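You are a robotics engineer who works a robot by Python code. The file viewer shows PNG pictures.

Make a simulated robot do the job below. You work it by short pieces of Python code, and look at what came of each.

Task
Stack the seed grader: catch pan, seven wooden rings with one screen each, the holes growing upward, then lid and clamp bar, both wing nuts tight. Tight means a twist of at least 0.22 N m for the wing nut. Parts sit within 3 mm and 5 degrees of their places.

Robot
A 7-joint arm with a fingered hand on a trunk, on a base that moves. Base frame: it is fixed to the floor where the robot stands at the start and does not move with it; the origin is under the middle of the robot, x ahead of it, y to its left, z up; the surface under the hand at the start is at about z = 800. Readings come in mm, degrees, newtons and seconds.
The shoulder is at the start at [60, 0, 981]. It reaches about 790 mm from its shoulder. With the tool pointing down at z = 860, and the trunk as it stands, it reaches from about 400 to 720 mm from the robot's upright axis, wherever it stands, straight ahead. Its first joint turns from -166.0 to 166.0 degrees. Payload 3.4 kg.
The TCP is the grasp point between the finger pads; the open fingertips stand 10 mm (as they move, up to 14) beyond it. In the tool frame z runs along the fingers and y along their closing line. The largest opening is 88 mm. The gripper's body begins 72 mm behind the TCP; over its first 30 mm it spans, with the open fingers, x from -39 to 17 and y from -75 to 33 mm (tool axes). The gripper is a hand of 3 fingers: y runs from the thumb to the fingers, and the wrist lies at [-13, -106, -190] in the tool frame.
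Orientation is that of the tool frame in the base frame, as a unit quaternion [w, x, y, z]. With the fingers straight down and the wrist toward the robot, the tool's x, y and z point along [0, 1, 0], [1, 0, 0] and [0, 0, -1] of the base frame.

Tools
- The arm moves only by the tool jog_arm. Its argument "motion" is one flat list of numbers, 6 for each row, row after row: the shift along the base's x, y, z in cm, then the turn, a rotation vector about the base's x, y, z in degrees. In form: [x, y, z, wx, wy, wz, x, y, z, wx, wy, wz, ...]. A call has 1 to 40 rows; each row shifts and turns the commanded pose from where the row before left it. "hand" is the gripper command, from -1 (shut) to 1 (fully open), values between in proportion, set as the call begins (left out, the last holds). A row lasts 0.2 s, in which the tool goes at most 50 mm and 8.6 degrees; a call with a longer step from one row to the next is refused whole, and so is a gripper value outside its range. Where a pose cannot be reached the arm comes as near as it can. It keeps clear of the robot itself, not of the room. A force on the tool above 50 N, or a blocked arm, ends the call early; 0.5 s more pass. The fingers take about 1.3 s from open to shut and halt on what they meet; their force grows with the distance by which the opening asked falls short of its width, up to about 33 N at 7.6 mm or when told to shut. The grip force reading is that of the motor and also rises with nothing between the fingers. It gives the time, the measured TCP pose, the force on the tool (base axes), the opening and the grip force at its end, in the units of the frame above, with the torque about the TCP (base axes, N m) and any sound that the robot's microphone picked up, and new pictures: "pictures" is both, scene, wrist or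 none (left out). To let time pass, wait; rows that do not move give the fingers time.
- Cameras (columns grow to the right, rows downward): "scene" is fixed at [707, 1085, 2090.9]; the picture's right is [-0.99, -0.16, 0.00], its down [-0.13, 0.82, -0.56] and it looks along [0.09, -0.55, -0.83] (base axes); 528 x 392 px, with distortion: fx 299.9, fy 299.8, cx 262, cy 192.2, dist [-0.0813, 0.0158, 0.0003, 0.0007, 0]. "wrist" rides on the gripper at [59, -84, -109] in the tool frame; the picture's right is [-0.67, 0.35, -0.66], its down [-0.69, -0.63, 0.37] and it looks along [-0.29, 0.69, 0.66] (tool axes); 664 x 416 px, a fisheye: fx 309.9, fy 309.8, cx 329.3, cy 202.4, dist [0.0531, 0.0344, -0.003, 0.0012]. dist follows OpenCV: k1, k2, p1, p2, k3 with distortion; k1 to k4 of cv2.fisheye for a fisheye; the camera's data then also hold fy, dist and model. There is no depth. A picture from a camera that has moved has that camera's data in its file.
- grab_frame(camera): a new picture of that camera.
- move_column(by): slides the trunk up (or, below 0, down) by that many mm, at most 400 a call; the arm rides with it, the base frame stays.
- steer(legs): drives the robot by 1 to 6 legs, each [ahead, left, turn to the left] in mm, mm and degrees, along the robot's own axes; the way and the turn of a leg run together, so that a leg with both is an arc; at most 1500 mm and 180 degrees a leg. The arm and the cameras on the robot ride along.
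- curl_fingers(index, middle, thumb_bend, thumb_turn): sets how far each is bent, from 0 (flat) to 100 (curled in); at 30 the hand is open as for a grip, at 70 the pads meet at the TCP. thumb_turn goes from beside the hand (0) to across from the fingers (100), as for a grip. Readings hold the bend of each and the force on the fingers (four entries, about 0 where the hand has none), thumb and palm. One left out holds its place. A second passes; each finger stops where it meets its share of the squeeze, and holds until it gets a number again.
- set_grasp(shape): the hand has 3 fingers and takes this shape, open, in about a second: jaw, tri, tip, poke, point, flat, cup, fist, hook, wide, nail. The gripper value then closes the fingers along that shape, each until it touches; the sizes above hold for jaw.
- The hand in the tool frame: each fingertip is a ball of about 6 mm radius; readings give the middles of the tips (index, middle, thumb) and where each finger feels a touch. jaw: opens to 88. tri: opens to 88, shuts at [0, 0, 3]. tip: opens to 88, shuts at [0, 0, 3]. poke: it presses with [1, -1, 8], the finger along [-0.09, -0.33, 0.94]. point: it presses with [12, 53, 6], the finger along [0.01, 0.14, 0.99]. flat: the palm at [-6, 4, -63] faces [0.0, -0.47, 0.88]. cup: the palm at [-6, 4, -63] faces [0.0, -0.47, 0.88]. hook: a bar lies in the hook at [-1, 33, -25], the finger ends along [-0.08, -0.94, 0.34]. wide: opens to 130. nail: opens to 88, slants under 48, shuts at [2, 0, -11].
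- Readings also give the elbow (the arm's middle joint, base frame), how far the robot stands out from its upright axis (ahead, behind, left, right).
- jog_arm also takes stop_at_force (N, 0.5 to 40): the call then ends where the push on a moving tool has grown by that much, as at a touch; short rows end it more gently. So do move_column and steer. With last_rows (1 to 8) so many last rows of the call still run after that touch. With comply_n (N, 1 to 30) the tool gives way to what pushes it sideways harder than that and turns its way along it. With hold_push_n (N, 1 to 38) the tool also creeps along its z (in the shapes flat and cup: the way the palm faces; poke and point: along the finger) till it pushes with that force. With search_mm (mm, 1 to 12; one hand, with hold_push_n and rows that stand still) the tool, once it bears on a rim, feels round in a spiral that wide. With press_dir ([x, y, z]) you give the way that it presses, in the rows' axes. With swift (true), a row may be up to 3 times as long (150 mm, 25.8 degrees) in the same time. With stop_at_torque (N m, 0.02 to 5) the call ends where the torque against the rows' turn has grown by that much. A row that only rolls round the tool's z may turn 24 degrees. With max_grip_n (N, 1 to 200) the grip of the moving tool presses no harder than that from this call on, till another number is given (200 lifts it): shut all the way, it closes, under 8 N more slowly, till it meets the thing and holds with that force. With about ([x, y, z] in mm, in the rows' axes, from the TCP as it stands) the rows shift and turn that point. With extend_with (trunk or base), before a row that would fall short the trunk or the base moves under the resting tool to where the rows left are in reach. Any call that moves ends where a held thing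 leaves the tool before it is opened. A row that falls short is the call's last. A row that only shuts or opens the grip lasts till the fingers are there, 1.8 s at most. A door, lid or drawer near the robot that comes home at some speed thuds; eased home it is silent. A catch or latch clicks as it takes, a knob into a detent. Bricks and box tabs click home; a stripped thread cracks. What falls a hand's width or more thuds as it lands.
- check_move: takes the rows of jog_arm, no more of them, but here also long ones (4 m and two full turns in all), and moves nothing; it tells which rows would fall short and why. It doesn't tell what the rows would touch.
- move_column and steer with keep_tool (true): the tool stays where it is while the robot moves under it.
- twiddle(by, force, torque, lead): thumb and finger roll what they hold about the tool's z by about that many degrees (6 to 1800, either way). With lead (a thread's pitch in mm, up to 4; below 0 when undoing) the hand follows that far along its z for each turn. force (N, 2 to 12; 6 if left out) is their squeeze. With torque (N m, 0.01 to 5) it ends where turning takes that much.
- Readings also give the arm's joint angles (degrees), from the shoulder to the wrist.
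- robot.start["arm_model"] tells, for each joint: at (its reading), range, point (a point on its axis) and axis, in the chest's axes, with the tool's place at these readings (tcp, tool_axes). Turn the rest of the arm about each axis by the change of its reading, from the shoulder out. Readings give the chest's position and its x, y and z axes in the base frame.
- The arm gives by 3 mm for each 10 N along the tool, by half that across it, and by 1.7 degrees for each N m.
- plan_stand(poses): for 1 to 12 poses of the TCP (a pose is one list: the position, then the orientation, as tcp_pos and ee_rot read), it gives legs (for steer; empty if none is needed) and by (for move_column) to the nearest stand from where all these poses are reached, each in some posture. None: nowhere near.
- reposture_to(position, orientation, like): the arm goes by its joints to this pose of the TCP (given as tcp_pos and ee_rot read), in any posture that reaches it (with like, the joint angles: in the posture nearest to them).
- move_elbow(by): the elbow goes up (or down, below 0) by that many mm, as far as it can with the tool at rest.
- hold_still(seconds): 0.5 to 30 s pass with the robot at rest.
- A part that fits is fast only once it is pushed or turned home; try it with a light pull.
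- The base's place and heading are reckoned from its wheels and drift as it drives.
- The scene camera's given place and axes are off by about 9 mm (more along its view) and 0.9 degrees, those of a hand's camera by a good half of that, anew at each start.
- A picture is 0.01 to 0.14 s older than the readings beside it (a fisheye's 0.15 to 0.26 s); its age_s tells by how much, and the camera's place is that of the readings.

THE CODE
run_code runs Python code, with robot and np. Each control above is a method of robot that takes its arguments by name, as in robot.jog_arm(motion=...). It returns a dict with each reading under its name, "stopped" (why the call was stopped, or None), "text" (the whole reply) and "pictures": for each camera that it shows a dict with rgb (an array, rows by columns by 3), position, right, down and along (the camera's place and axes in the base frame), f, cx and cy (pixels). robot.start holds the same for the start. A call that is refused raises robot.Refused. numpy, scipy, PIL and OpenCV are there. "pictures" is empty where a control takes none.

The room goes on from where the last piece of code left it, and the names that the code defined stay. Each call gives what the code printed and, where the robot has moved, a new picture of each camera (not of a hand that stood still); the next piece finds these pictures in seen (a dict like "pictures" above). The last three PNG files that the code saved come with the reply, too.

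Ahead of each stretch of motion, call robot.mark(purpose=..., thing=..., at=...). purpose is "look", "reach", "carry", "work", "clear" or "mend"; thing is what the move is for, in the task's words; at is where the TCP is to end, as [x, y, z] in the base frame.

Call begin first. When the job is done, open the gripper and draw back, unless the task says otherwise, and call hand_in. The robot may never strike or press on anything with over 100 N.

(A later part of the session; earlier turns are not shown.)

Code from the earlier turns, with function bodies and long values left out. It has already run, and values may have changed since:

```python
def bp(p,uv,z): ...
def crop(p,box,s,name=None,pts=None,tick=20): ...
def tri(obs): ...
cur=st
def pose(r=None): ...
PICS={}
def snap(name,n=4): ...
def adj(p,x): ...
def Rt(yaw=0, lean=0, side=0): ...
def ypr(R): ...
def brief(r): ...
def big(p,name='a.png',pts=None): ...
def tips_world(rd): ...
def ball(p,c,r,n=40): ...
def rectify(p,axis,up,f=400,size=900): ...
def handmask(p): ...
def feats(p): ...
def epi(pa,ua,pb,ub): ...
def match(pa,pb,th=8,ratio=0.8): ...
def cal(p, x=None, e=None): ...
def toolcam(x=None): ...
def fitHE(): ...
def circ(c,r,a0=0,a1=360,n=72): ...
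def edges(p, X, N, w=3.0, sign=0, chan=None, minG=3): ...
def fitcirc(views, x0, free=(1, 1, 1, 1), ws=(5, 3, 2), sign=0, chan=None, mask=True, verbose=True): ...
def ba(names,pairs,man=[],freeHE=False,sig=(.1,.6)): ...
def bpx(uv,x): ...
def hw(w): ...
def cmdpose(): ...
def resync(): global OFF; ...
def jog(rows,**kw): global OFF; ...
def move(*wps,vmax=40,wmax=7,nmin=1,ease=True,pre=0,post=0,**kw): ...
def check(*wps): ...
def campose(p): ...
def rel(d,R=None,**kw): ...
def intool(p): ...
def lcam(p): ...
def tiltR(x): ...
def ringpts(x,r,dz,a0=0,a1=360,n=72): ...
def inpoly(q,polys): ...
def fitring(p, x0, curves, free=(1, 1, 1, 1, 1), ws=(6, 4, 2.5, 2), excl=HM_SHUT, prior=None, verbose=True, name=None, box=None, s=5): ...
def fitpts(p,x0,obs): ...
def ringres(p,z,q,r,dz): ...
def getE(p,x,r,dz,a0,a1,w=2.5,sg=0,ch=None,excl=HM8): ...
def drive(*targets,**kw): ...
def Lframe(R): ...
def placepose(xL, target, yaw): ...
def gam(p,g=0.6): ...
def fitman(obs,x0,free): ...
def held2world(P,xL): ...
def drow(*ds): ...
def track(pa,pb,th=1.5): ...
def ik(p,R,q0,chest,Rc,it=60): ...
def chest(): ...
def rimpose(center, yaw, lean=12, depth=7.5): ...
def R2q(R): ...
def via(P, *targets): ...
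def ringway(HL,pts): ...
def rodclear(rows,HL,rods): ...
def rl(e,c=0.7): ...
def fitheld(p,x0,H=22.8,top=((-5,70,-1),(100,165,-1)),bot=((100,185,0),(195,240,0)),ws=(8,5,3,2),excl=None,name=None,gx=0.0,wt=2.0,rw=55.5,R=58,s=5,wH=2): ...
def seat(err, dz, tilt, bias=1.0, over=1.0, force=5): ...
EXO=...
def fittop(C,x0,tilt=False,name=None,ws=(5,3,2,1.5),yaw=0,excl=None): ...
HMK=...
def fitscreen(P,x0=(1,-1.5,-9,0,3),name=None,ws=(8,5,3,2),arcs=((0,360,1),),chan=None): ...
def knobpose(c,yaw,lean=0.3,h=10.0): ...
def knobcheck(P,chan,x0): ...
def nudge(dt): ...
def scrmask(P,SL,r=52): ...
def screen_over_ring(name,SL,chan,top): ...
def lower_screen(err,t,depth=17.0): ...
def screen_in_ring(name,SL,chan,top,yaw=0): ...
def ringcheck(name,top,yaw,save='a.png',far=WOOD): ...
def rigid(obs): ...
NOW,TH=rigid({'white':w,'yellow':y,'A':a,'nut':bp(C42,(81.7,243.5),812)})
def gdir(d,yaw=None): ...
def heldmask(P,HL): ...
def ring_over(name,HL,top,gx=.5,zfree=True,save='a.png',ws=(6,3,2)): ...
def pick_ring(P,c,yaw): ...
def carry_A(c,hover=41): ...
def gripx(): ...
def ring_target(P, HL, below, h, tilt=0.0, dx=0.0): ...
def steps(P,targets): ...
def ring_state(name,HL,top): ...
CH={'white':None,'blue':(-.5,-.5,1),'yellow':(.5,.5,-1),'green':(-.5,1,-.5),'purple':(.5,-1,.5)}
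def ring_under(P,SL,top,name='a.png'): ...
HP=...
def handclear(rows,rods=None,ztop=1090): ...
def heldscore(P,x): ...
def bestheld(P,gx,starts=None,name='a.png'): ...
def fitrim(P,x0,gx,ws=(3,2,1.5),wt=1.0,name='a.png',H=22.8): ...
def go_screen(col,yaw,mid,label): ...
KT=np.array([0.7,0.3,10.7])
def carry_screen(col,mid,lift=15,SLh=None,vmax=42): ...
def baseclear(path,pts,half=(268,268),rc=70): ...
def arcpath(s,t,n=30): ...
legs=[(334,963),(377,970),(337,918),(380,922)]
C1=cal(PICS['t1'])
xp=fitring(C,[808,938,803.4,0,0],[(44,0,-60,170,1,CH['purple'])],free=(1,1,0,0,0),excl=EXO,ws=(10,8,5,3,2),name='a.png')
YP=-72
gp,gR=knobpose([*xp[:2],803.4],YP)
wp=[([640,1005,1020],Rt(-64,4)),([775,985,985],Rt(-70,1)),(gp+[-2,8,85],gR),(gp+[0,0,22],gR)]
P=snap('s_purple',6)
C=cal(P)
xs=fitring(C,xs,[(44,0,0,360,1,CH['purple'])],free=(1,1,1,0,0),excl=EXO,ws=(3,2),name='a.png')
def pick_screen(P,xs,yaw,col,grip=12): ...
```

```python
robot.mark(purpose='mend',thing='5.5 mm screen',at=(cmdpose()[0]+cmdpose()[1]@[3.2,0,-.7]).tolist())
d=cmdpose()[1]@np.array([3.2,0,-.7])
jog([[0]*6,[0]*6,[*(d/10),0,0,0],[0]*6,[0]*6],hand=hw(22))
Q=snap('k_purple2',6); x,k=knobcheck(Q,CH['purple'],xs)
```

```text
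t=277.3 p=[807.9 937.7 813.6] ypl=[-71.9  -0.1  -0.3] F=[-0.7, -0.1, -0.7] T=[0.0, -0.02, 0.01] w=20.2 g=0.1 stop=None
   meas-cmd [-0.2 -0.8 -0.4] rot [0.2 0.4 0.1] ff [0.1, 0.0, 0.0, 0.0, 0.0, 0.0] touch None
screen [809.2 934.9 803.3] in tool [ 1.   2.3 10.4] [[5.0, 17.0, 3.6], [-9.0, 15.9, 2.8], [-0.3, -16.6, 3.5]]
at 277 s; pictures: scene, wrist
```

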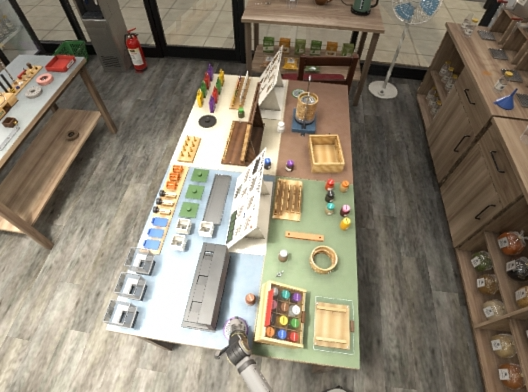

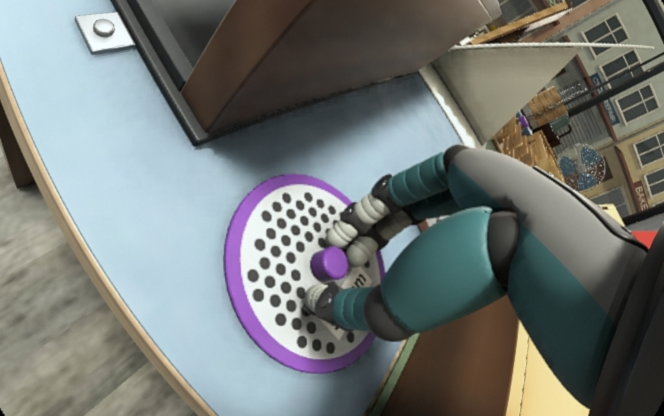

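```python
jog([[0]*6]*3,hand=-1,max_grip_n=12); print(cur['fingertips'])
Q=snap('g_purple',6); SL=fitscreen(Q,(0,0,-10.5,0,1),chan=CH['purple'],ws=(5,3,2)); crop(Q,(290,200,400,330),7,'b.png');
p,R=cmdpose()
wp=[(p+[0,0,15],R),(p+[-3,12,100],R),([775,995,1000],Rt(-70,0.3)),([640,1010,1030],Rt(-64,0.3)),([497,975,1020],Rt(-59,0.3))]
r=check(*wp)
```

```text
t=278.6 p=[807.8 937.6 813.4] ypl=[-71.9  -0.1  -0.3] F=[-0.5, -0.5, -0.4] T=[0.0, 0.02, -0.04] w=7.1 g=8.7 stop=None
   meas-cmd [-0.3 -0.9 -0.6] rot [0.2 0.4 0.1] ff [6.3, 2.2, 0.0, 0.0, 8.7, 0.1] touch [[4.7, 5.9, 3.1], [-6.9, 3.0, 3.3], [-0.6, -9.2, 1.6]]
[[5.3, 9.0, 4.0], [-10.0, 5.9, 3.0], [0.3, -13.2, 1.9]]
ring [-1.9 -0.1 -9.6  0.2  0.3] n [101] mad 0.08
every row is in reach
fingertips at the last pose, as now bent (base frame): [[506.0, 970.0, 1016.0], [491.0, 965.0, 1017.0], [490.0, 986.0, 1018.0]]
at 279 s; pictures: scene, wrist, b.png
```

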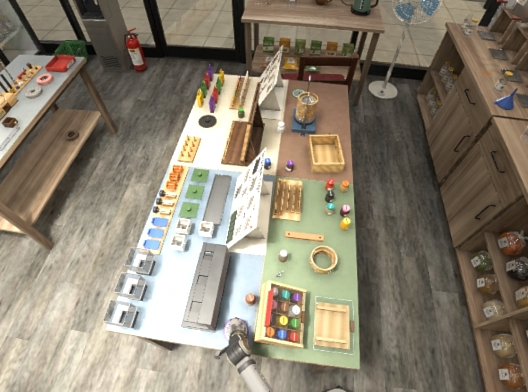

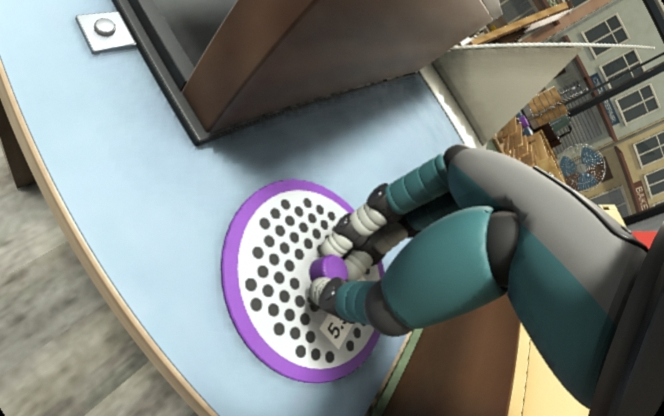

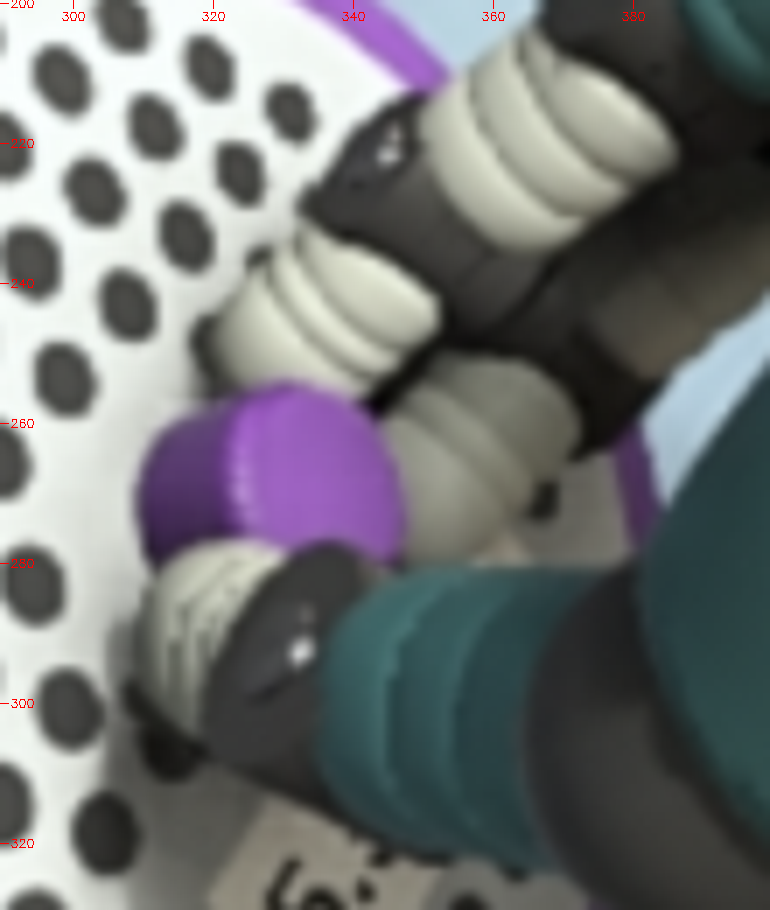

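```python
robot.mark(purpose='carry',thing='5.5 mm screen',at=[494,575,846])
r=move(*wp,vmax=40); print(cur['joint angles'],cur['fingertips'])
Q=snap('c_purple',4); SL=fitscreen(Q,SL,chan=CH['purple'],ws=(5,3,2))
s=cur['robot x, y, heading']
for t in [(-30,880,3.4),(-45,880,3.4),(-60,860,0),(-60,900,-5),(-70,850,-8)]:
    print(t,round(baseclear(arcpath(s,t),legs)),round(baseclear([t],legs)))
```

```text
t=282.8 p=[ 499.4  977.7 1019.2] ypl=[-59.1   0.2  -0.2] F=[0.4, -0.6, -1.4] T=[0.02, -0.03, 0.01] w=6.0 g=8.3 stop=None
   meas-cmd [ 2.1  1.8 -1. ] rot [ 0.   0.2 -0.1] ff [8.1, 2.5, 0.1, 0.0, 8.3, 0.0] touch [[4.5, 6.2, 4.4], [-6.4, 3.8, 3.8], [1.0, -8.7, 2.9]]
[-81.2, -40.6, -45.4, 103.1, -50.1, 75.2, 35.1] [[6.1, 9.0, 3.2], [-8.7, 6.1, 3.8], [0.7, -12.7, 3.3]]
ring [-1.7  1.1 -9.7  0.3  2.3] n [102] mad 0.08
(-30, 880, 3.4) 54 100
(-45, 880, 3.4) 59 115
(-60, 860, 0) 58 126
(-60, 900, -5) 59 119
(-70, 850, -8) 53 116
at 283 s; pictures: scene, wrist
```

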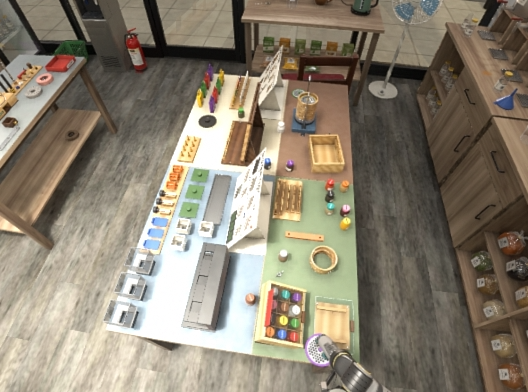

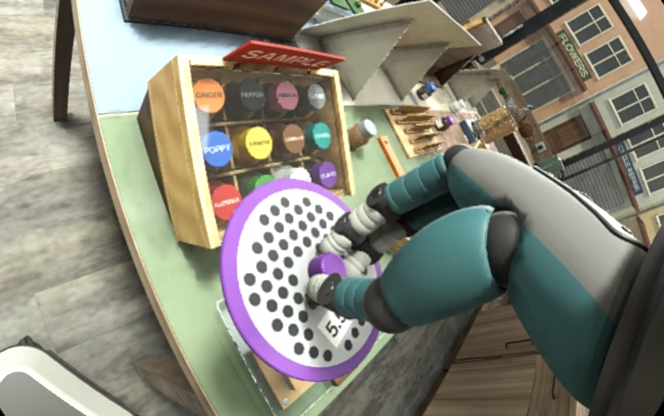

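```python
drive((-42,880,3.4))
P=snap('t3',4); SL=fitscreen(P,SL,chan=CH['purple'],ws=(5,3,2)); big(P,'a.png'); print(cur['finger forces'])
```

```text
[[-81.6, -567.0, 62.3]]
t=286.2 p=[ 373.8  938.1 1018.2] ypl=[ 5.8  0.2 -0.3] F=[-0.1, -0.8, -0.3] T=[-0.04, 0.0, -0.03] w=7.0 g=8.2 stop=None
   base [-38.6, 879.9, 6.1] [455.0, 269.0, 281.0, 280.0] [-81.2, -40.7, -45.4, 103.2, -50.1, 75.1, 35.1]
ring [-1.8  0.4 -9.5  0.7  3.2] n [102] mad 0.07
[7.6, 2.7, 0.0, 0.0, 8.1, 0.1]
at 286 s; pictures: scene, wrist, a.png
```

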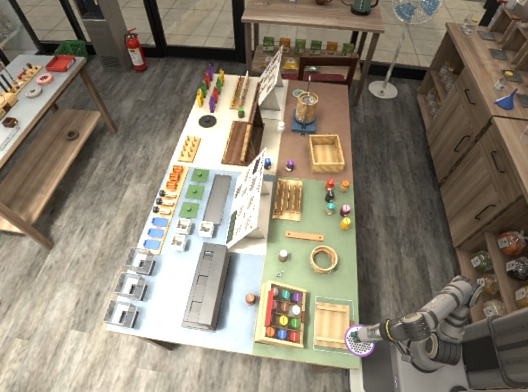

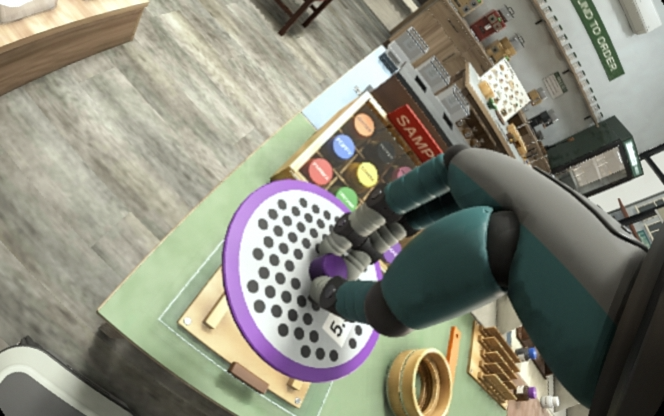

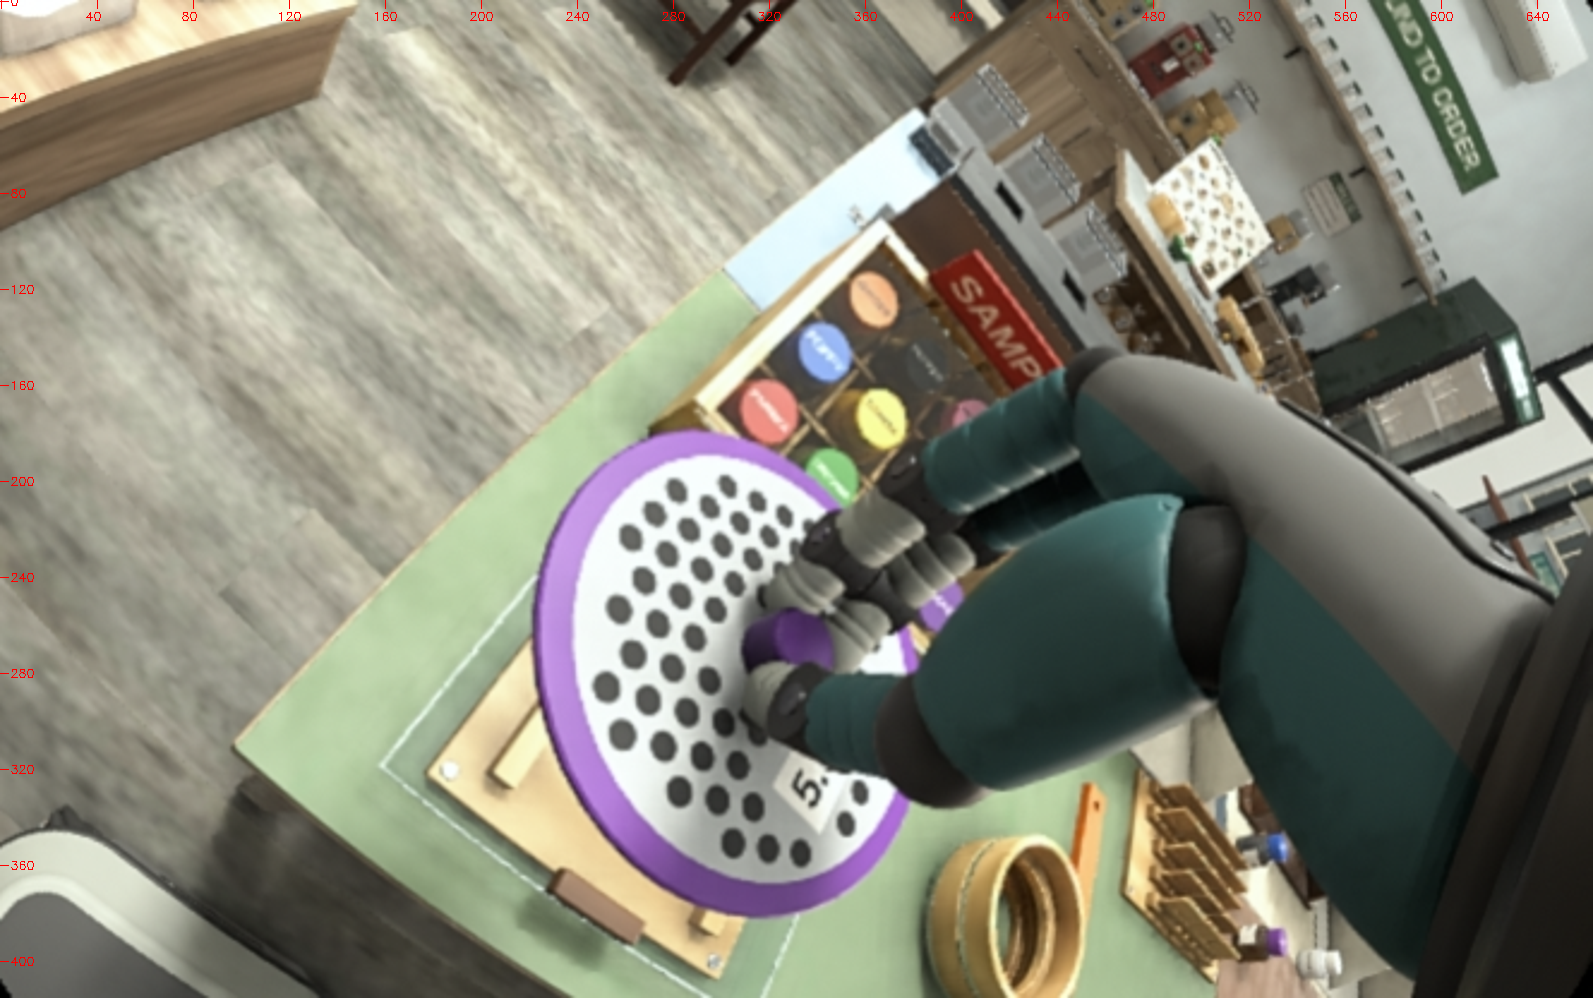

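```python
C=cal(P)
b0=bp(C,[[433,385]],852); print(b0, bp(C,[[98,311],[383,46]],800))
xb=fitring(C,[*b0,0,0],[(58,0,-90,150,-1)],free=(1,1,0,0,0),excl=HMK,ws=(5,3,2),name='a.png')
cB=xb[:3].copy()
if np.linalg.norm(cB[:2]-[494,575])<25:
    YB=-22
    SLh=np.array([SL[0],SL[1],SL[2],0.3,2.5])
    wp=[placepose(SLh,[440,740,985],-12),placepose(SLh,cB+[-6,18,55],YB),placepose(SLh,cB+[0,0,14],YB)]
    r=check(*wp,placepose(SLh,cB+[0,0,-17],YB),rimpose(cB,YB,12,9))
    if 'every row' in r['text']:
        move(*wp,vmax=42,post=1); print(cur['joint angles'])
        P=snap('pB_over',6); SL=fitscreen(P,SL,chan=CH['purple'],ws=(5,3,2))
        C=cal(P); h,t=held2world(P,SL); cv=[(58,0,55+YB,80+YB,0),(58,0,100+YB,250+YB,-1)]
        x=fitring(C,[*cB,0,0],cv,free=(1,1,0,0,0),excl=scrmask(P,SL)+HMK,ws=(8,6,4,2),verbose=False)
        x=fitring(C,x,cv,free=(1,1,1,0,0),excl=scrmask(P,SL)+HMK,ws=(3,2),name='b.png',box=(170,130,420,410),prior=(x,np.array([5,5,.6,1,1])))
        err=x[:3]-h; print(h,t,err)
```

```text
[497.1 588.1 852. ] [[ 308.3  997.1  800. ]
 [1321.9 1062.7  800. ]]
ring [498.7 588.3 852.    0.    0. ] n [95] mad 0.4
every row is in reach
fingertips at the last pose, as now bent (base frame): [[458.0, 612.0, 845.0], [450.0, 599.0, 844.0], [435.0, 615.0, 842.0]]
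t=289.2 p=[500.7 586.  875.8] ypl=[-21.9   2.4  -0.2] F=[0.2, -0.8, 0.2] T=[-0.05, 0.02, 0.03] w=5.9 g=8.6 stop=None
   meas-cmd [ 0.8 -1.4  0.2] rot [0.1 0.1 0.1] ff [7.8, 2.0, 0.0, 0.0, 7.9, 0.1] touch [[4.0, 5.6, 4.4], [-5.7, 4.7, 3.8], [0.5, -9.2, 3.4]]
[-91.8, -59.1, -91.8, 76.4, -72.4, 58.1, 20.1]
ring [-1.4  0.1 -9.7  1.9  2.6] n [102] mad 0.07
ring [497.8 587.3 852.1   0.    0. ] n [8, 10] mad 0.76
[501.3 585.3 865.6] [ 1.7 -0.3] [ -3.5   2.  -13.5]
at 289 s; pictures: scene, wrist, a.png, b.png
```

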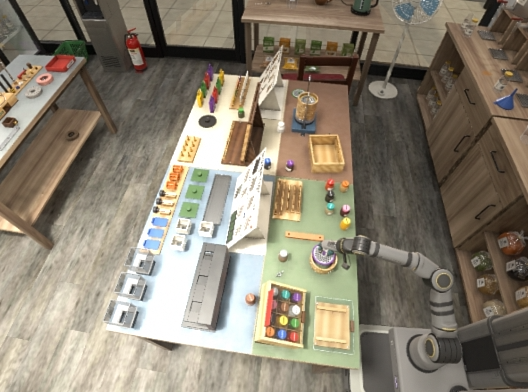

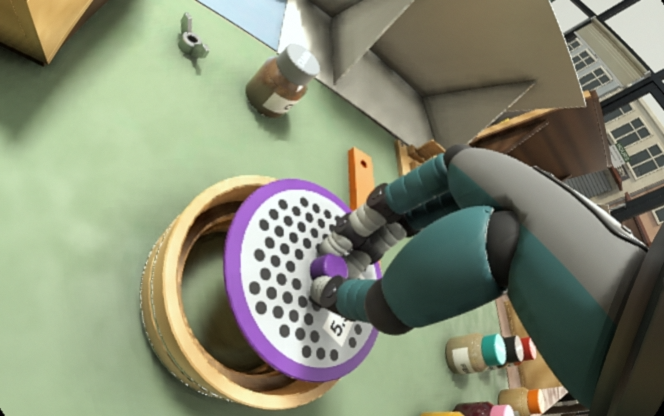

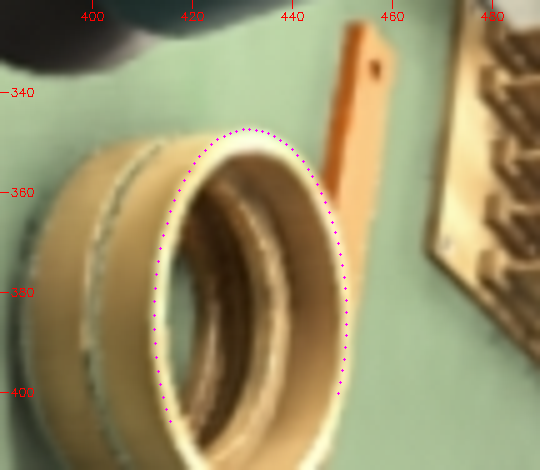

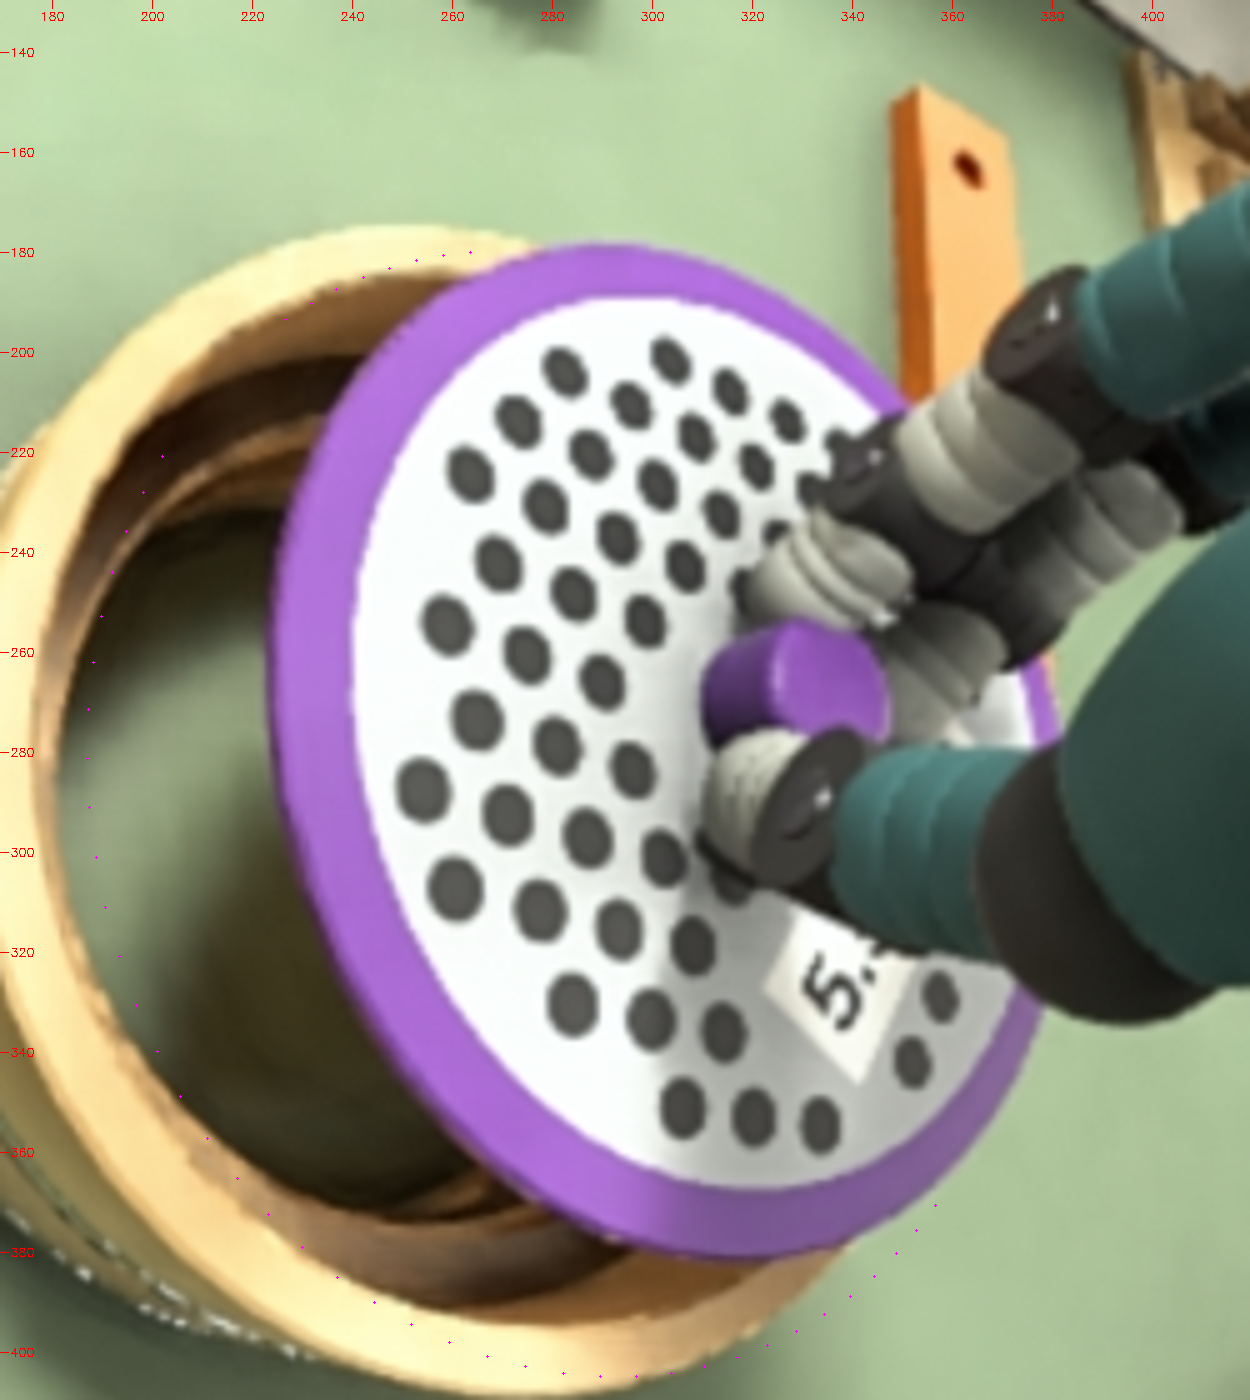

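```python
q=bp(C,[[250,175],[190,207],[163,290],[195,368],[280,408],[335,383]],852)
A=np.c_[2*q[:,:2],np.ones(len(q))]; s=np.linalg.lstsq(A,(q[:,:2]**2).sum(1),rcond=None)[0]; print(s[:2],np.sqrt(s[2]+s[0]**2+s[1]**2))
cv=[(58,0,45+YB,100+YB,0),(58,0,125+YB,250+YB,-1),(52,0,50+YB,230+YB,1)]
x=fitring(C,[s[0],s[1],852,0,0],cv,free=(1,1,0,0,0),excl=scrmask(P,SL)+HMK,ws=(6,4,2),verbose=False)
x=fitring(C,x,cv,free=(1,1,1,0,0),excl=scrmask(P,SL)+HMK,ws=(3,2),name='b.png',box=(130,150,400,416),s=4)
err=x[:3]-h; print(h,t,err)
```

```text
[495.6 596.9] 57.77595617479003
ring [495.6 597.4 852.3   0.    0. ] n [21, 43, 68] mad 0.27
[501.3 585.3 865.6] [ 1.7 -0.3] [ -5.7  12.1 -13.3]
at 289 s; pictures: b.png
```

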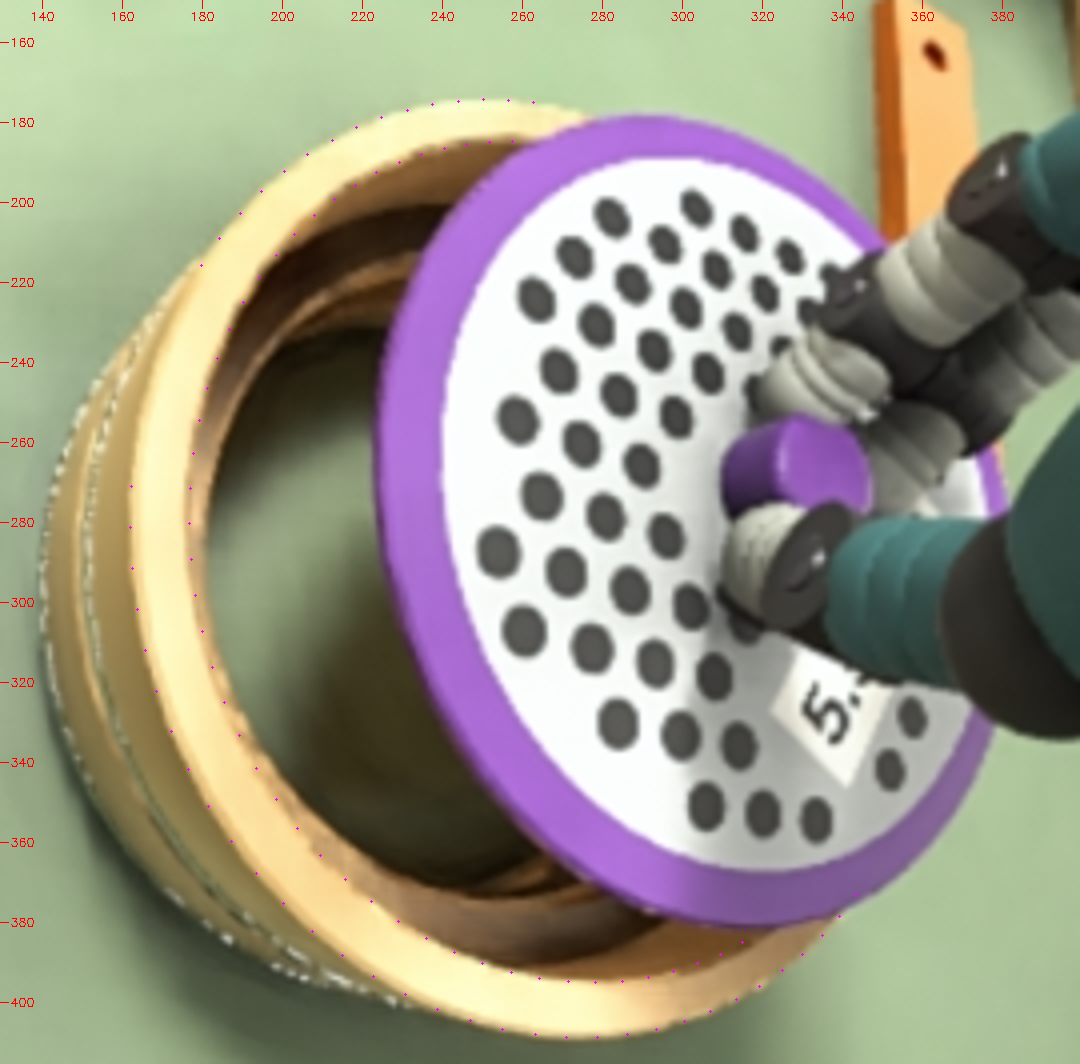

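```python
cB=x[:3].copy()
jog([[err[0]/10*.7,err[1]/10*.7,-.2,-t[0],-t[1],0],[err[0]/10*.3,err[1]/10*.3,-.35,0,0,0],[0]*6])
P=snap('pB_over2',6); SL=fitscreen(P,SL,chan=CH['purple'],ws=(4,3,2))
C=cal(P); h,t=held2world(P,SL); cv=[(58,0,55+YB,100+YB,0),(58,0,110+YB,250+YB,-1)]
x=fitring(C,[*cB,0,0],cv,free=(1,1,0,0,0),excl=scrmask(P,SL)+HMK,ws=(5,3,2),verbose=False)
x=fitring(C,x,cv,free=(1,1,1,0,0),excl=scrmask(P,SL)+HMK,ws=(3,2),name='b.png',box=(170,130,420,410),prior=(x,np.array([5,5,.4,1,1])),s=4)
err=x[:3]-h; print(h,t,err)
if np.linalg.norm(err[:2])<3:
    dz=-err[2]+19; rows=[[err[0]/10,err[1]/10,-.15,-t[0],-t[1],0]]; rem=dz-1.5-4; n=int(np.ceil(rem/5))
    jog(rows+[[0,0,-rem/n/10,0,0,0]]*n+[[0,0,-.2,0,0,0]]*2,stop_at_force=2.5)
    P=snap('pB_in',6); C=cal(P); SL=fitscreen(P,SL,chan=CH['purple'],ws=(4,3,2),arcs=((-60,95,1),(215,290,1))); h,t=held2world(P,SL)
    x=fitring(C,x,[(58,0,20+YB,90+YB,0),(58,0,110+YB,200+YB,-1),(58,0,210+YB,265+YB,0)],free=(1,1,1,0,0),excl=HMK,ws=(4,3,2),name='a.png',box=(190,130,440,410),s=4)
    print(h,t,x[:3]-h)
```

```text
t=290.2 p=[494.1 599.2 871. ] ypl=[-21.7   2.8  -1.8] F=[0.4, 0.2, -0.7] T=[0.01, -0.01, 0.03] w=5.9 g=8.3 stop=None
   meas-cmd [-0.1 -0.3  0.9] rot [ 0.2 -0.   0.3] ff [7.0, 1.4, 0.1, 0.0, 7.5, 0.1] touch [[3.9, 5.9, 4.9], [-6.1, 3.4, 4.7], [-0.1, -9.1, 3.3]]
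ring [-1.8 -0.4 -9.5 -0.9  1.6] n [101] mad 0.07
ring [494.6 597.8 853.8   0.    0. ] n [17, 44] mad 0.15
[493.7 598.6 861.3] [-2.9 -0.1] [ 0.9 -0.8 -7.5]
t=292.7 p=[494.5 598.5 844.9] ypl=[-21.9   1.7   0.8] F=[0.1, -0.6, 0.0] T=[0.02, 0.06, 0.03] w=6.9 g=9.2 stop=stopped in row 8: the force on the tool changed by as much as was asked; the commanded pose now lies on the row's line, as far along as the tool got
   meas-cmd [-0.6 -0.2  1.3] rot [ 0.2 -0.1  0.1] ff [8.3, 1.9, 0.0, 0.0, 10.0, 0.0] touch [[3.0, 5.9, 2.9], [-5.9, 3.9, 3.7], [0.5, -10.4, 4.1]]
time_s: 292.7
tcp_pos: [494.5, 598.5, 844.9]
ee_rot: [0.008, 0.829, 0.56, 0.014]
contact_force: [0.1, -0.6, 0.0]
torque: [0.02, 0.06, 0.03]
grip_width: 6.9
grasp_force: 9.2
shape: wide
bend: [67.0, 68.0, 64.0, 100.0]
finger forces: [8.3, 1.9, 0.0, 0.0, 10.0, 0.0]
fingertips: [[5.3, 9.3, 2.4], [-9.0, 7.5, 4.2], [-0.4, -13.0, 2.0]]
touch: [[3.0, 5.9, 2.9], [-5.9, 3.9, 3.7], [0.5, -10.4, 4.1]]
joint angles: [-88.9, -59.3, -93.3, 83.6, -73.5, 54.1, 24.6]
elbow: [73.4, 665.9, 1014.4]
joints allow a turn about the tool's z of: [100.0, -70.0]
trunk travel left (down, up): [-356.0, 234.0]
robot x, y, heading: [-38.6, 880.1, 6.1]
stands out: [532.0, 269.0, 281.0, 372.0]
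chest position: [-37.4, 881.3, 881.9]
chest axes: [[0.9944, 0.1058, 0.0004], [-0.1058, 0.9944, 0.0002], [-0.0004, -0.0002, 1.0]]
stopped in row 8: the force on the tool changed by as much as was asked; the commanded pose now lies on the row's line, as far along as the tool got
ring [-1.5 -0.6 -9.3 -1.   2. ] n [36, 18] mad 0.11
ring [492.9 597.3 853.9   0.    0. ] n [28, 36, 22] mad 0.18
[491.9 598.3 837.1] [-0.   0.3] [ 1.  -0.9 16.8]
at 293 s; pictures: scene, wrist, b.png, a.png
```

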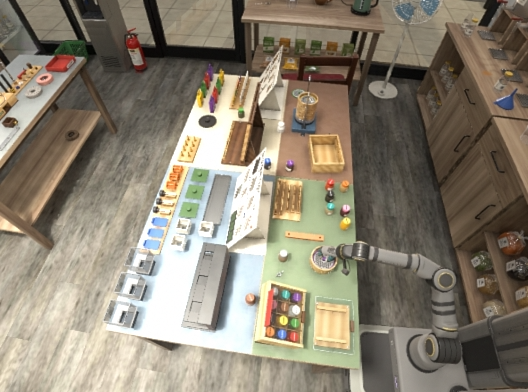

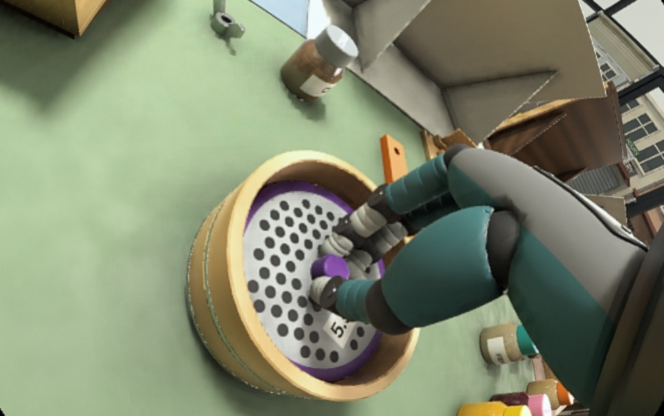

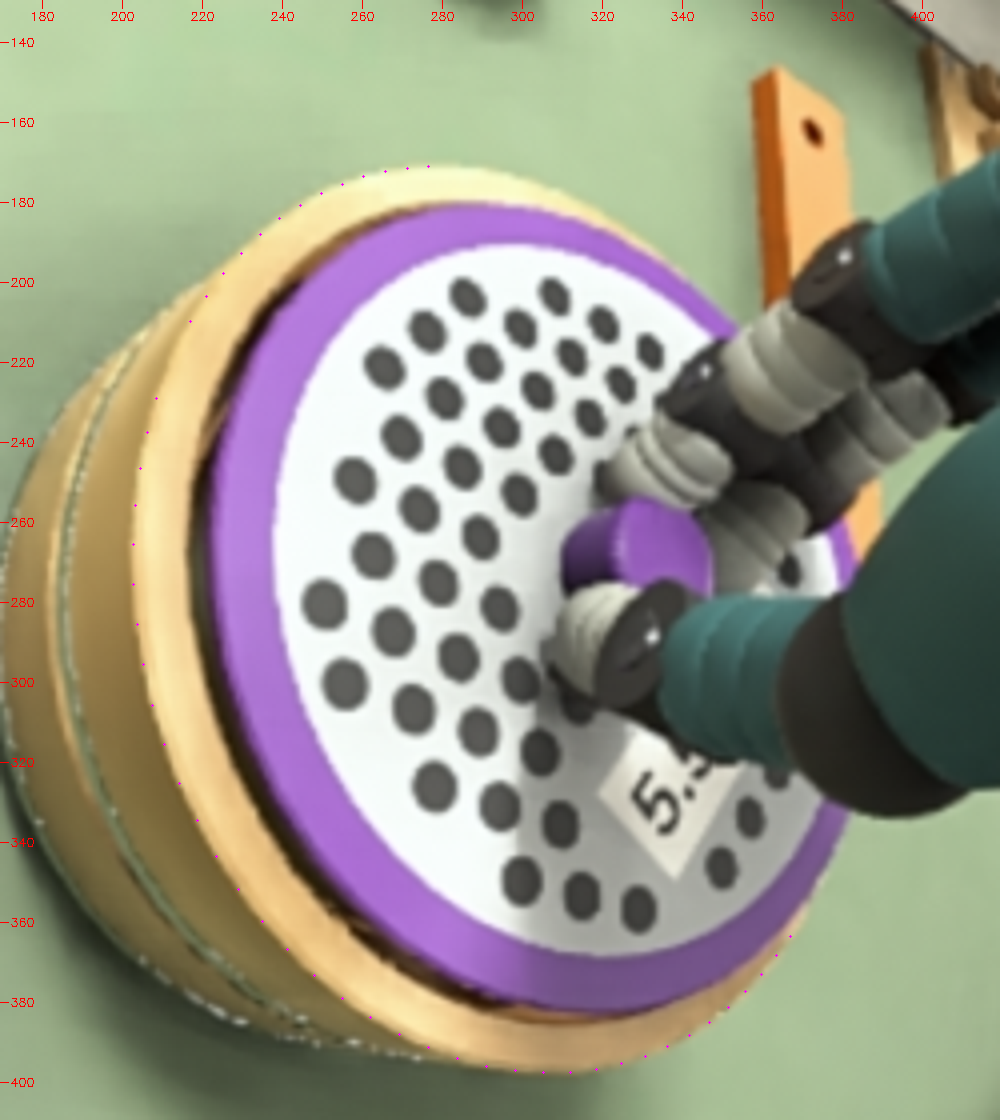

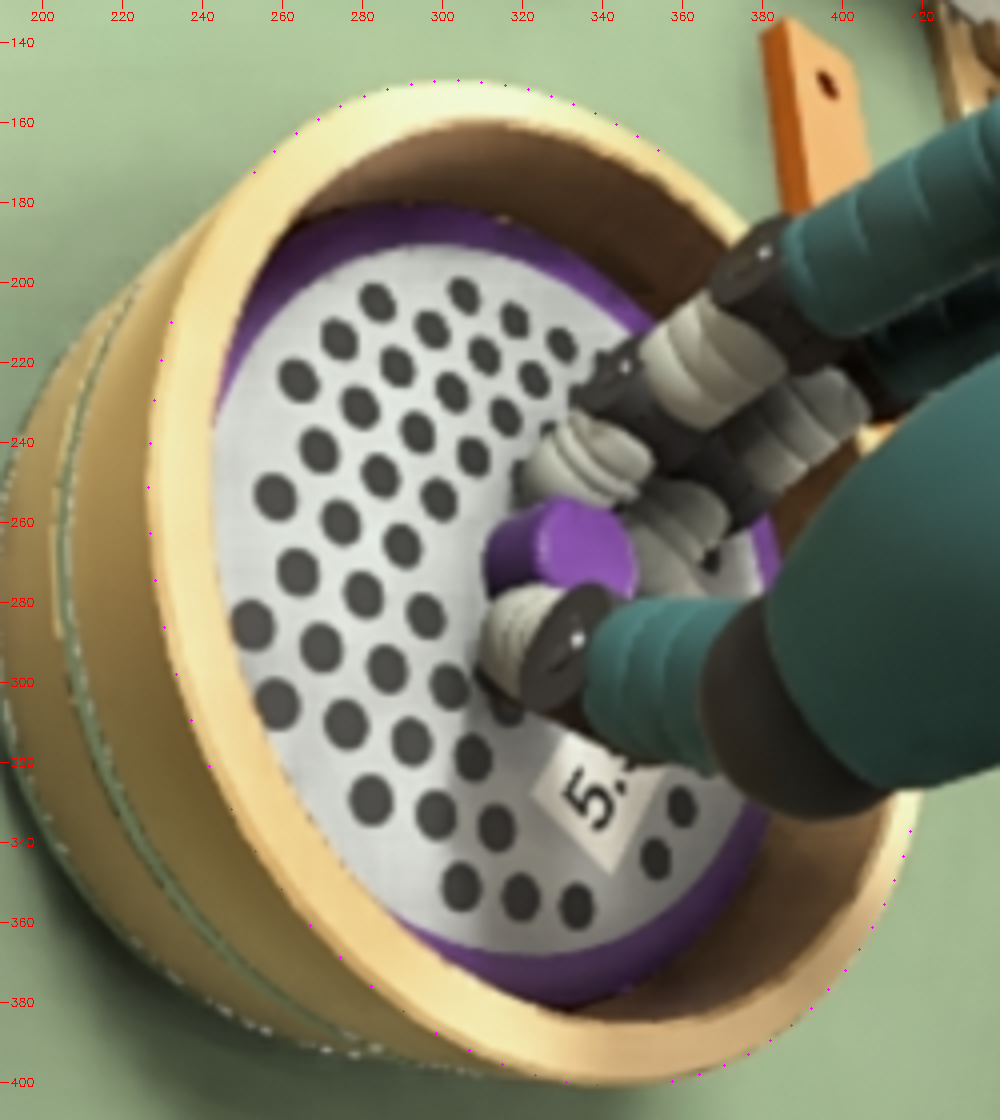

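```python
cB=np.array([493.3,597.4,853.5])
gp,gR=rimpose(cB,YB,12,9); p,R=campose(P)
wps=via(P,(p+[0,0,8],cmdpose()[1]),(p+gdir([-8,0,26],YB),Rt(YB,3)),(gp+gdir([4,0,27],YB),Rt(YB,10)),(gp+[0,0,16],gR))
robot.mark(purpose='reach',thing='wooden ring 6',at=gp.tolist())
move(*wps,vmax=20,pre=2,post=1,hand=hw(24))
P,c=ringcheck('B6',cB,YB,far=None); print(c)
```

```text
t=295.7 p=[444.9 619.1 861.7] ypl=[-22.   12.    0.1] F=[-0.4, 0.8, 0.4] T=[0.03, 0.01, 0.01] w=24.1 g=0.1 stop=None
   meas-cmd [ 1.9 -0.5  0.1] rot [ 0.1 -0.   0. ] ff [0.0, 0.1, 0.0, 0.0, 0.1, 0.1] touch None
ring [494.7 597.2 854.2   0.    0. ] n [29, 32] mad 0.21
[494.7 597.2 854.2]
at 296 s; pictures: scene, wrist, a.png
```

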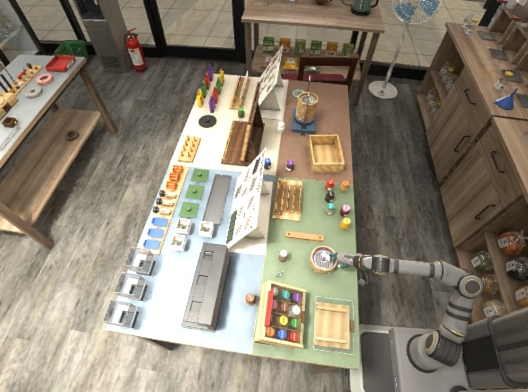

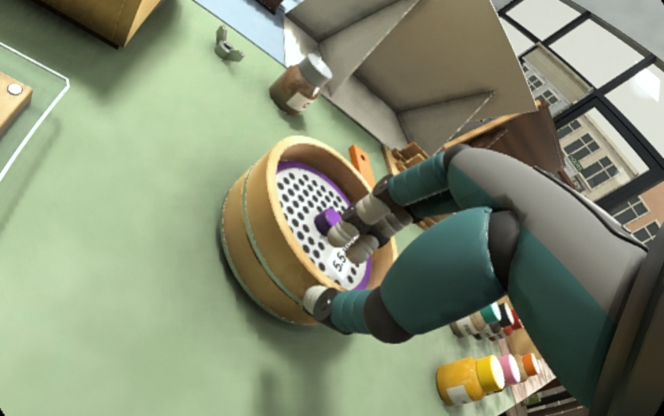

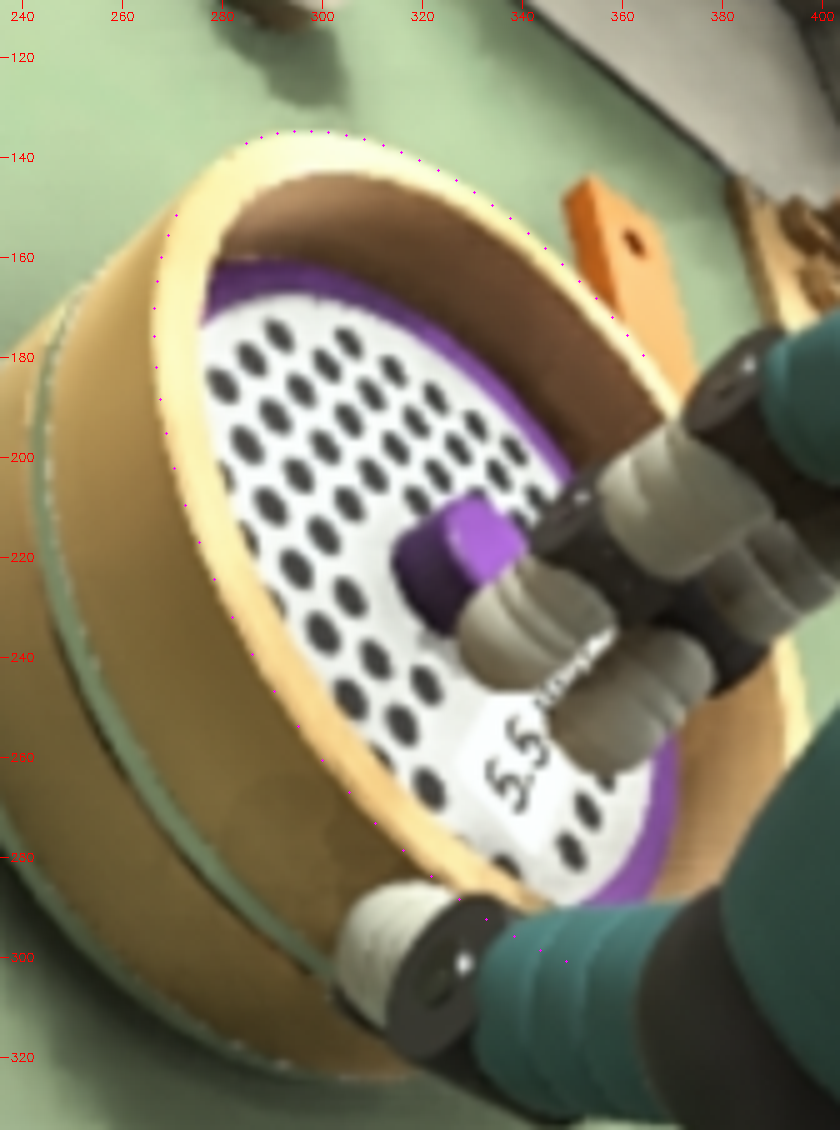

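```python
c=(c+cB)/2+[.6,0,0]
ok=pick_ring(P,c,YB); print(ok)
if ok:
    robot.mark(purpose='carry',thing='wooden ring 6',at=[635,-320,1008])
    p,R=cmdpose(); bx,by,bh=cur['robot x, y, heading']
    trav=np.r_[bx,by,0]+gdir([410,-60,1050],bh)
    wp=[(p+[0,0,14],R),(p+[-6,8,60],Rt(YB+1,13)),(p+[-35,110,160],Rt(-6,15)),(trav,Rt(bh,16))]
    r=check(*wp)
    if 'every row' in r['text']:
        move(*wp,vmax=42,post=1); print(cur['joint angles'])
        P=snap('c6',4); HL=bestheld(P,gripx())
```

```text
t=296.7 p=[441.6 622.9 846.3] ypl=[-22.   12.    0.1] F=[0.1, 0.5, -0.6] T=[0.02, 0.0, -0.01] w=24.1 g=0.0 stop=None
   meas-cmd [1.3 2.1 0.7] rot [ 0.1 -0.   0. ] ff [0.0, 0.0, 0.0, 0.0, 0.0, 0.1] touch None
t=298.6 p=[441.2 623.  846.1] ypl=[-22.   12.    0.1] F=[0.8, 0.4, 0.1] T=[0.0, -0.02, 0.01] w=2.2 g=33.0 stop=None
   meas-cmd [0.9 2.2 0.5] rot [ 0.1 -0.   0. ] ff [18.4, 11.7, 0.0, 0.0, 30.1, 0.0] touch [[4.9, 5.3, 2.2], [-9.0, 3.8, 2.4], [-0.5, -1.8, 1.9]]
True
every row is in reach
fingertips at the last pose, as now bent (base frame): [[381.0, 869.0, 1050.0], [383.0, 854.0, 1050.0], [371.0, 862.0, 1049.0]]
t=301.2 p=[ 376.6  865.7 1050.5] ypl=[ 6.2 15.8 -0.5] F=[-0.8, 0.0, -1.2] T=[0.01, 0.07, 0.02] w=1.6 g=33.1 stop=None
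   meas-cmd [2.1 3.  0.9] rot [-0.5  0.1 -0. ] ff [20.7, 10.9, 0.0, 0.0, 31.7, 0.0] touch [[4.6, 6.1, 1.2], [-10.4, 3.9, 2.8], [0.4, -0.8, 2.5]]
[-62.9, -51.3, -37.9, 110.6, -53.3, 62.7, 26.1]
59 [ 58.   -7.3 -13.3   3.   14.9 -23.1]
58 [ 57.9  -4.3  -5.7   0.8  13.6 -23.4]
48 [ 57.9  -6.4 -14.    1.8  13.9 -22.9]
47 [ 57.7  -6.4 -12.9   2.   14.8 -23. ]
47 [ 58.    1.7 -15.7  -3.   12.3 -22.8]
at 301 s; pictures: scene, wrist, a.png
```

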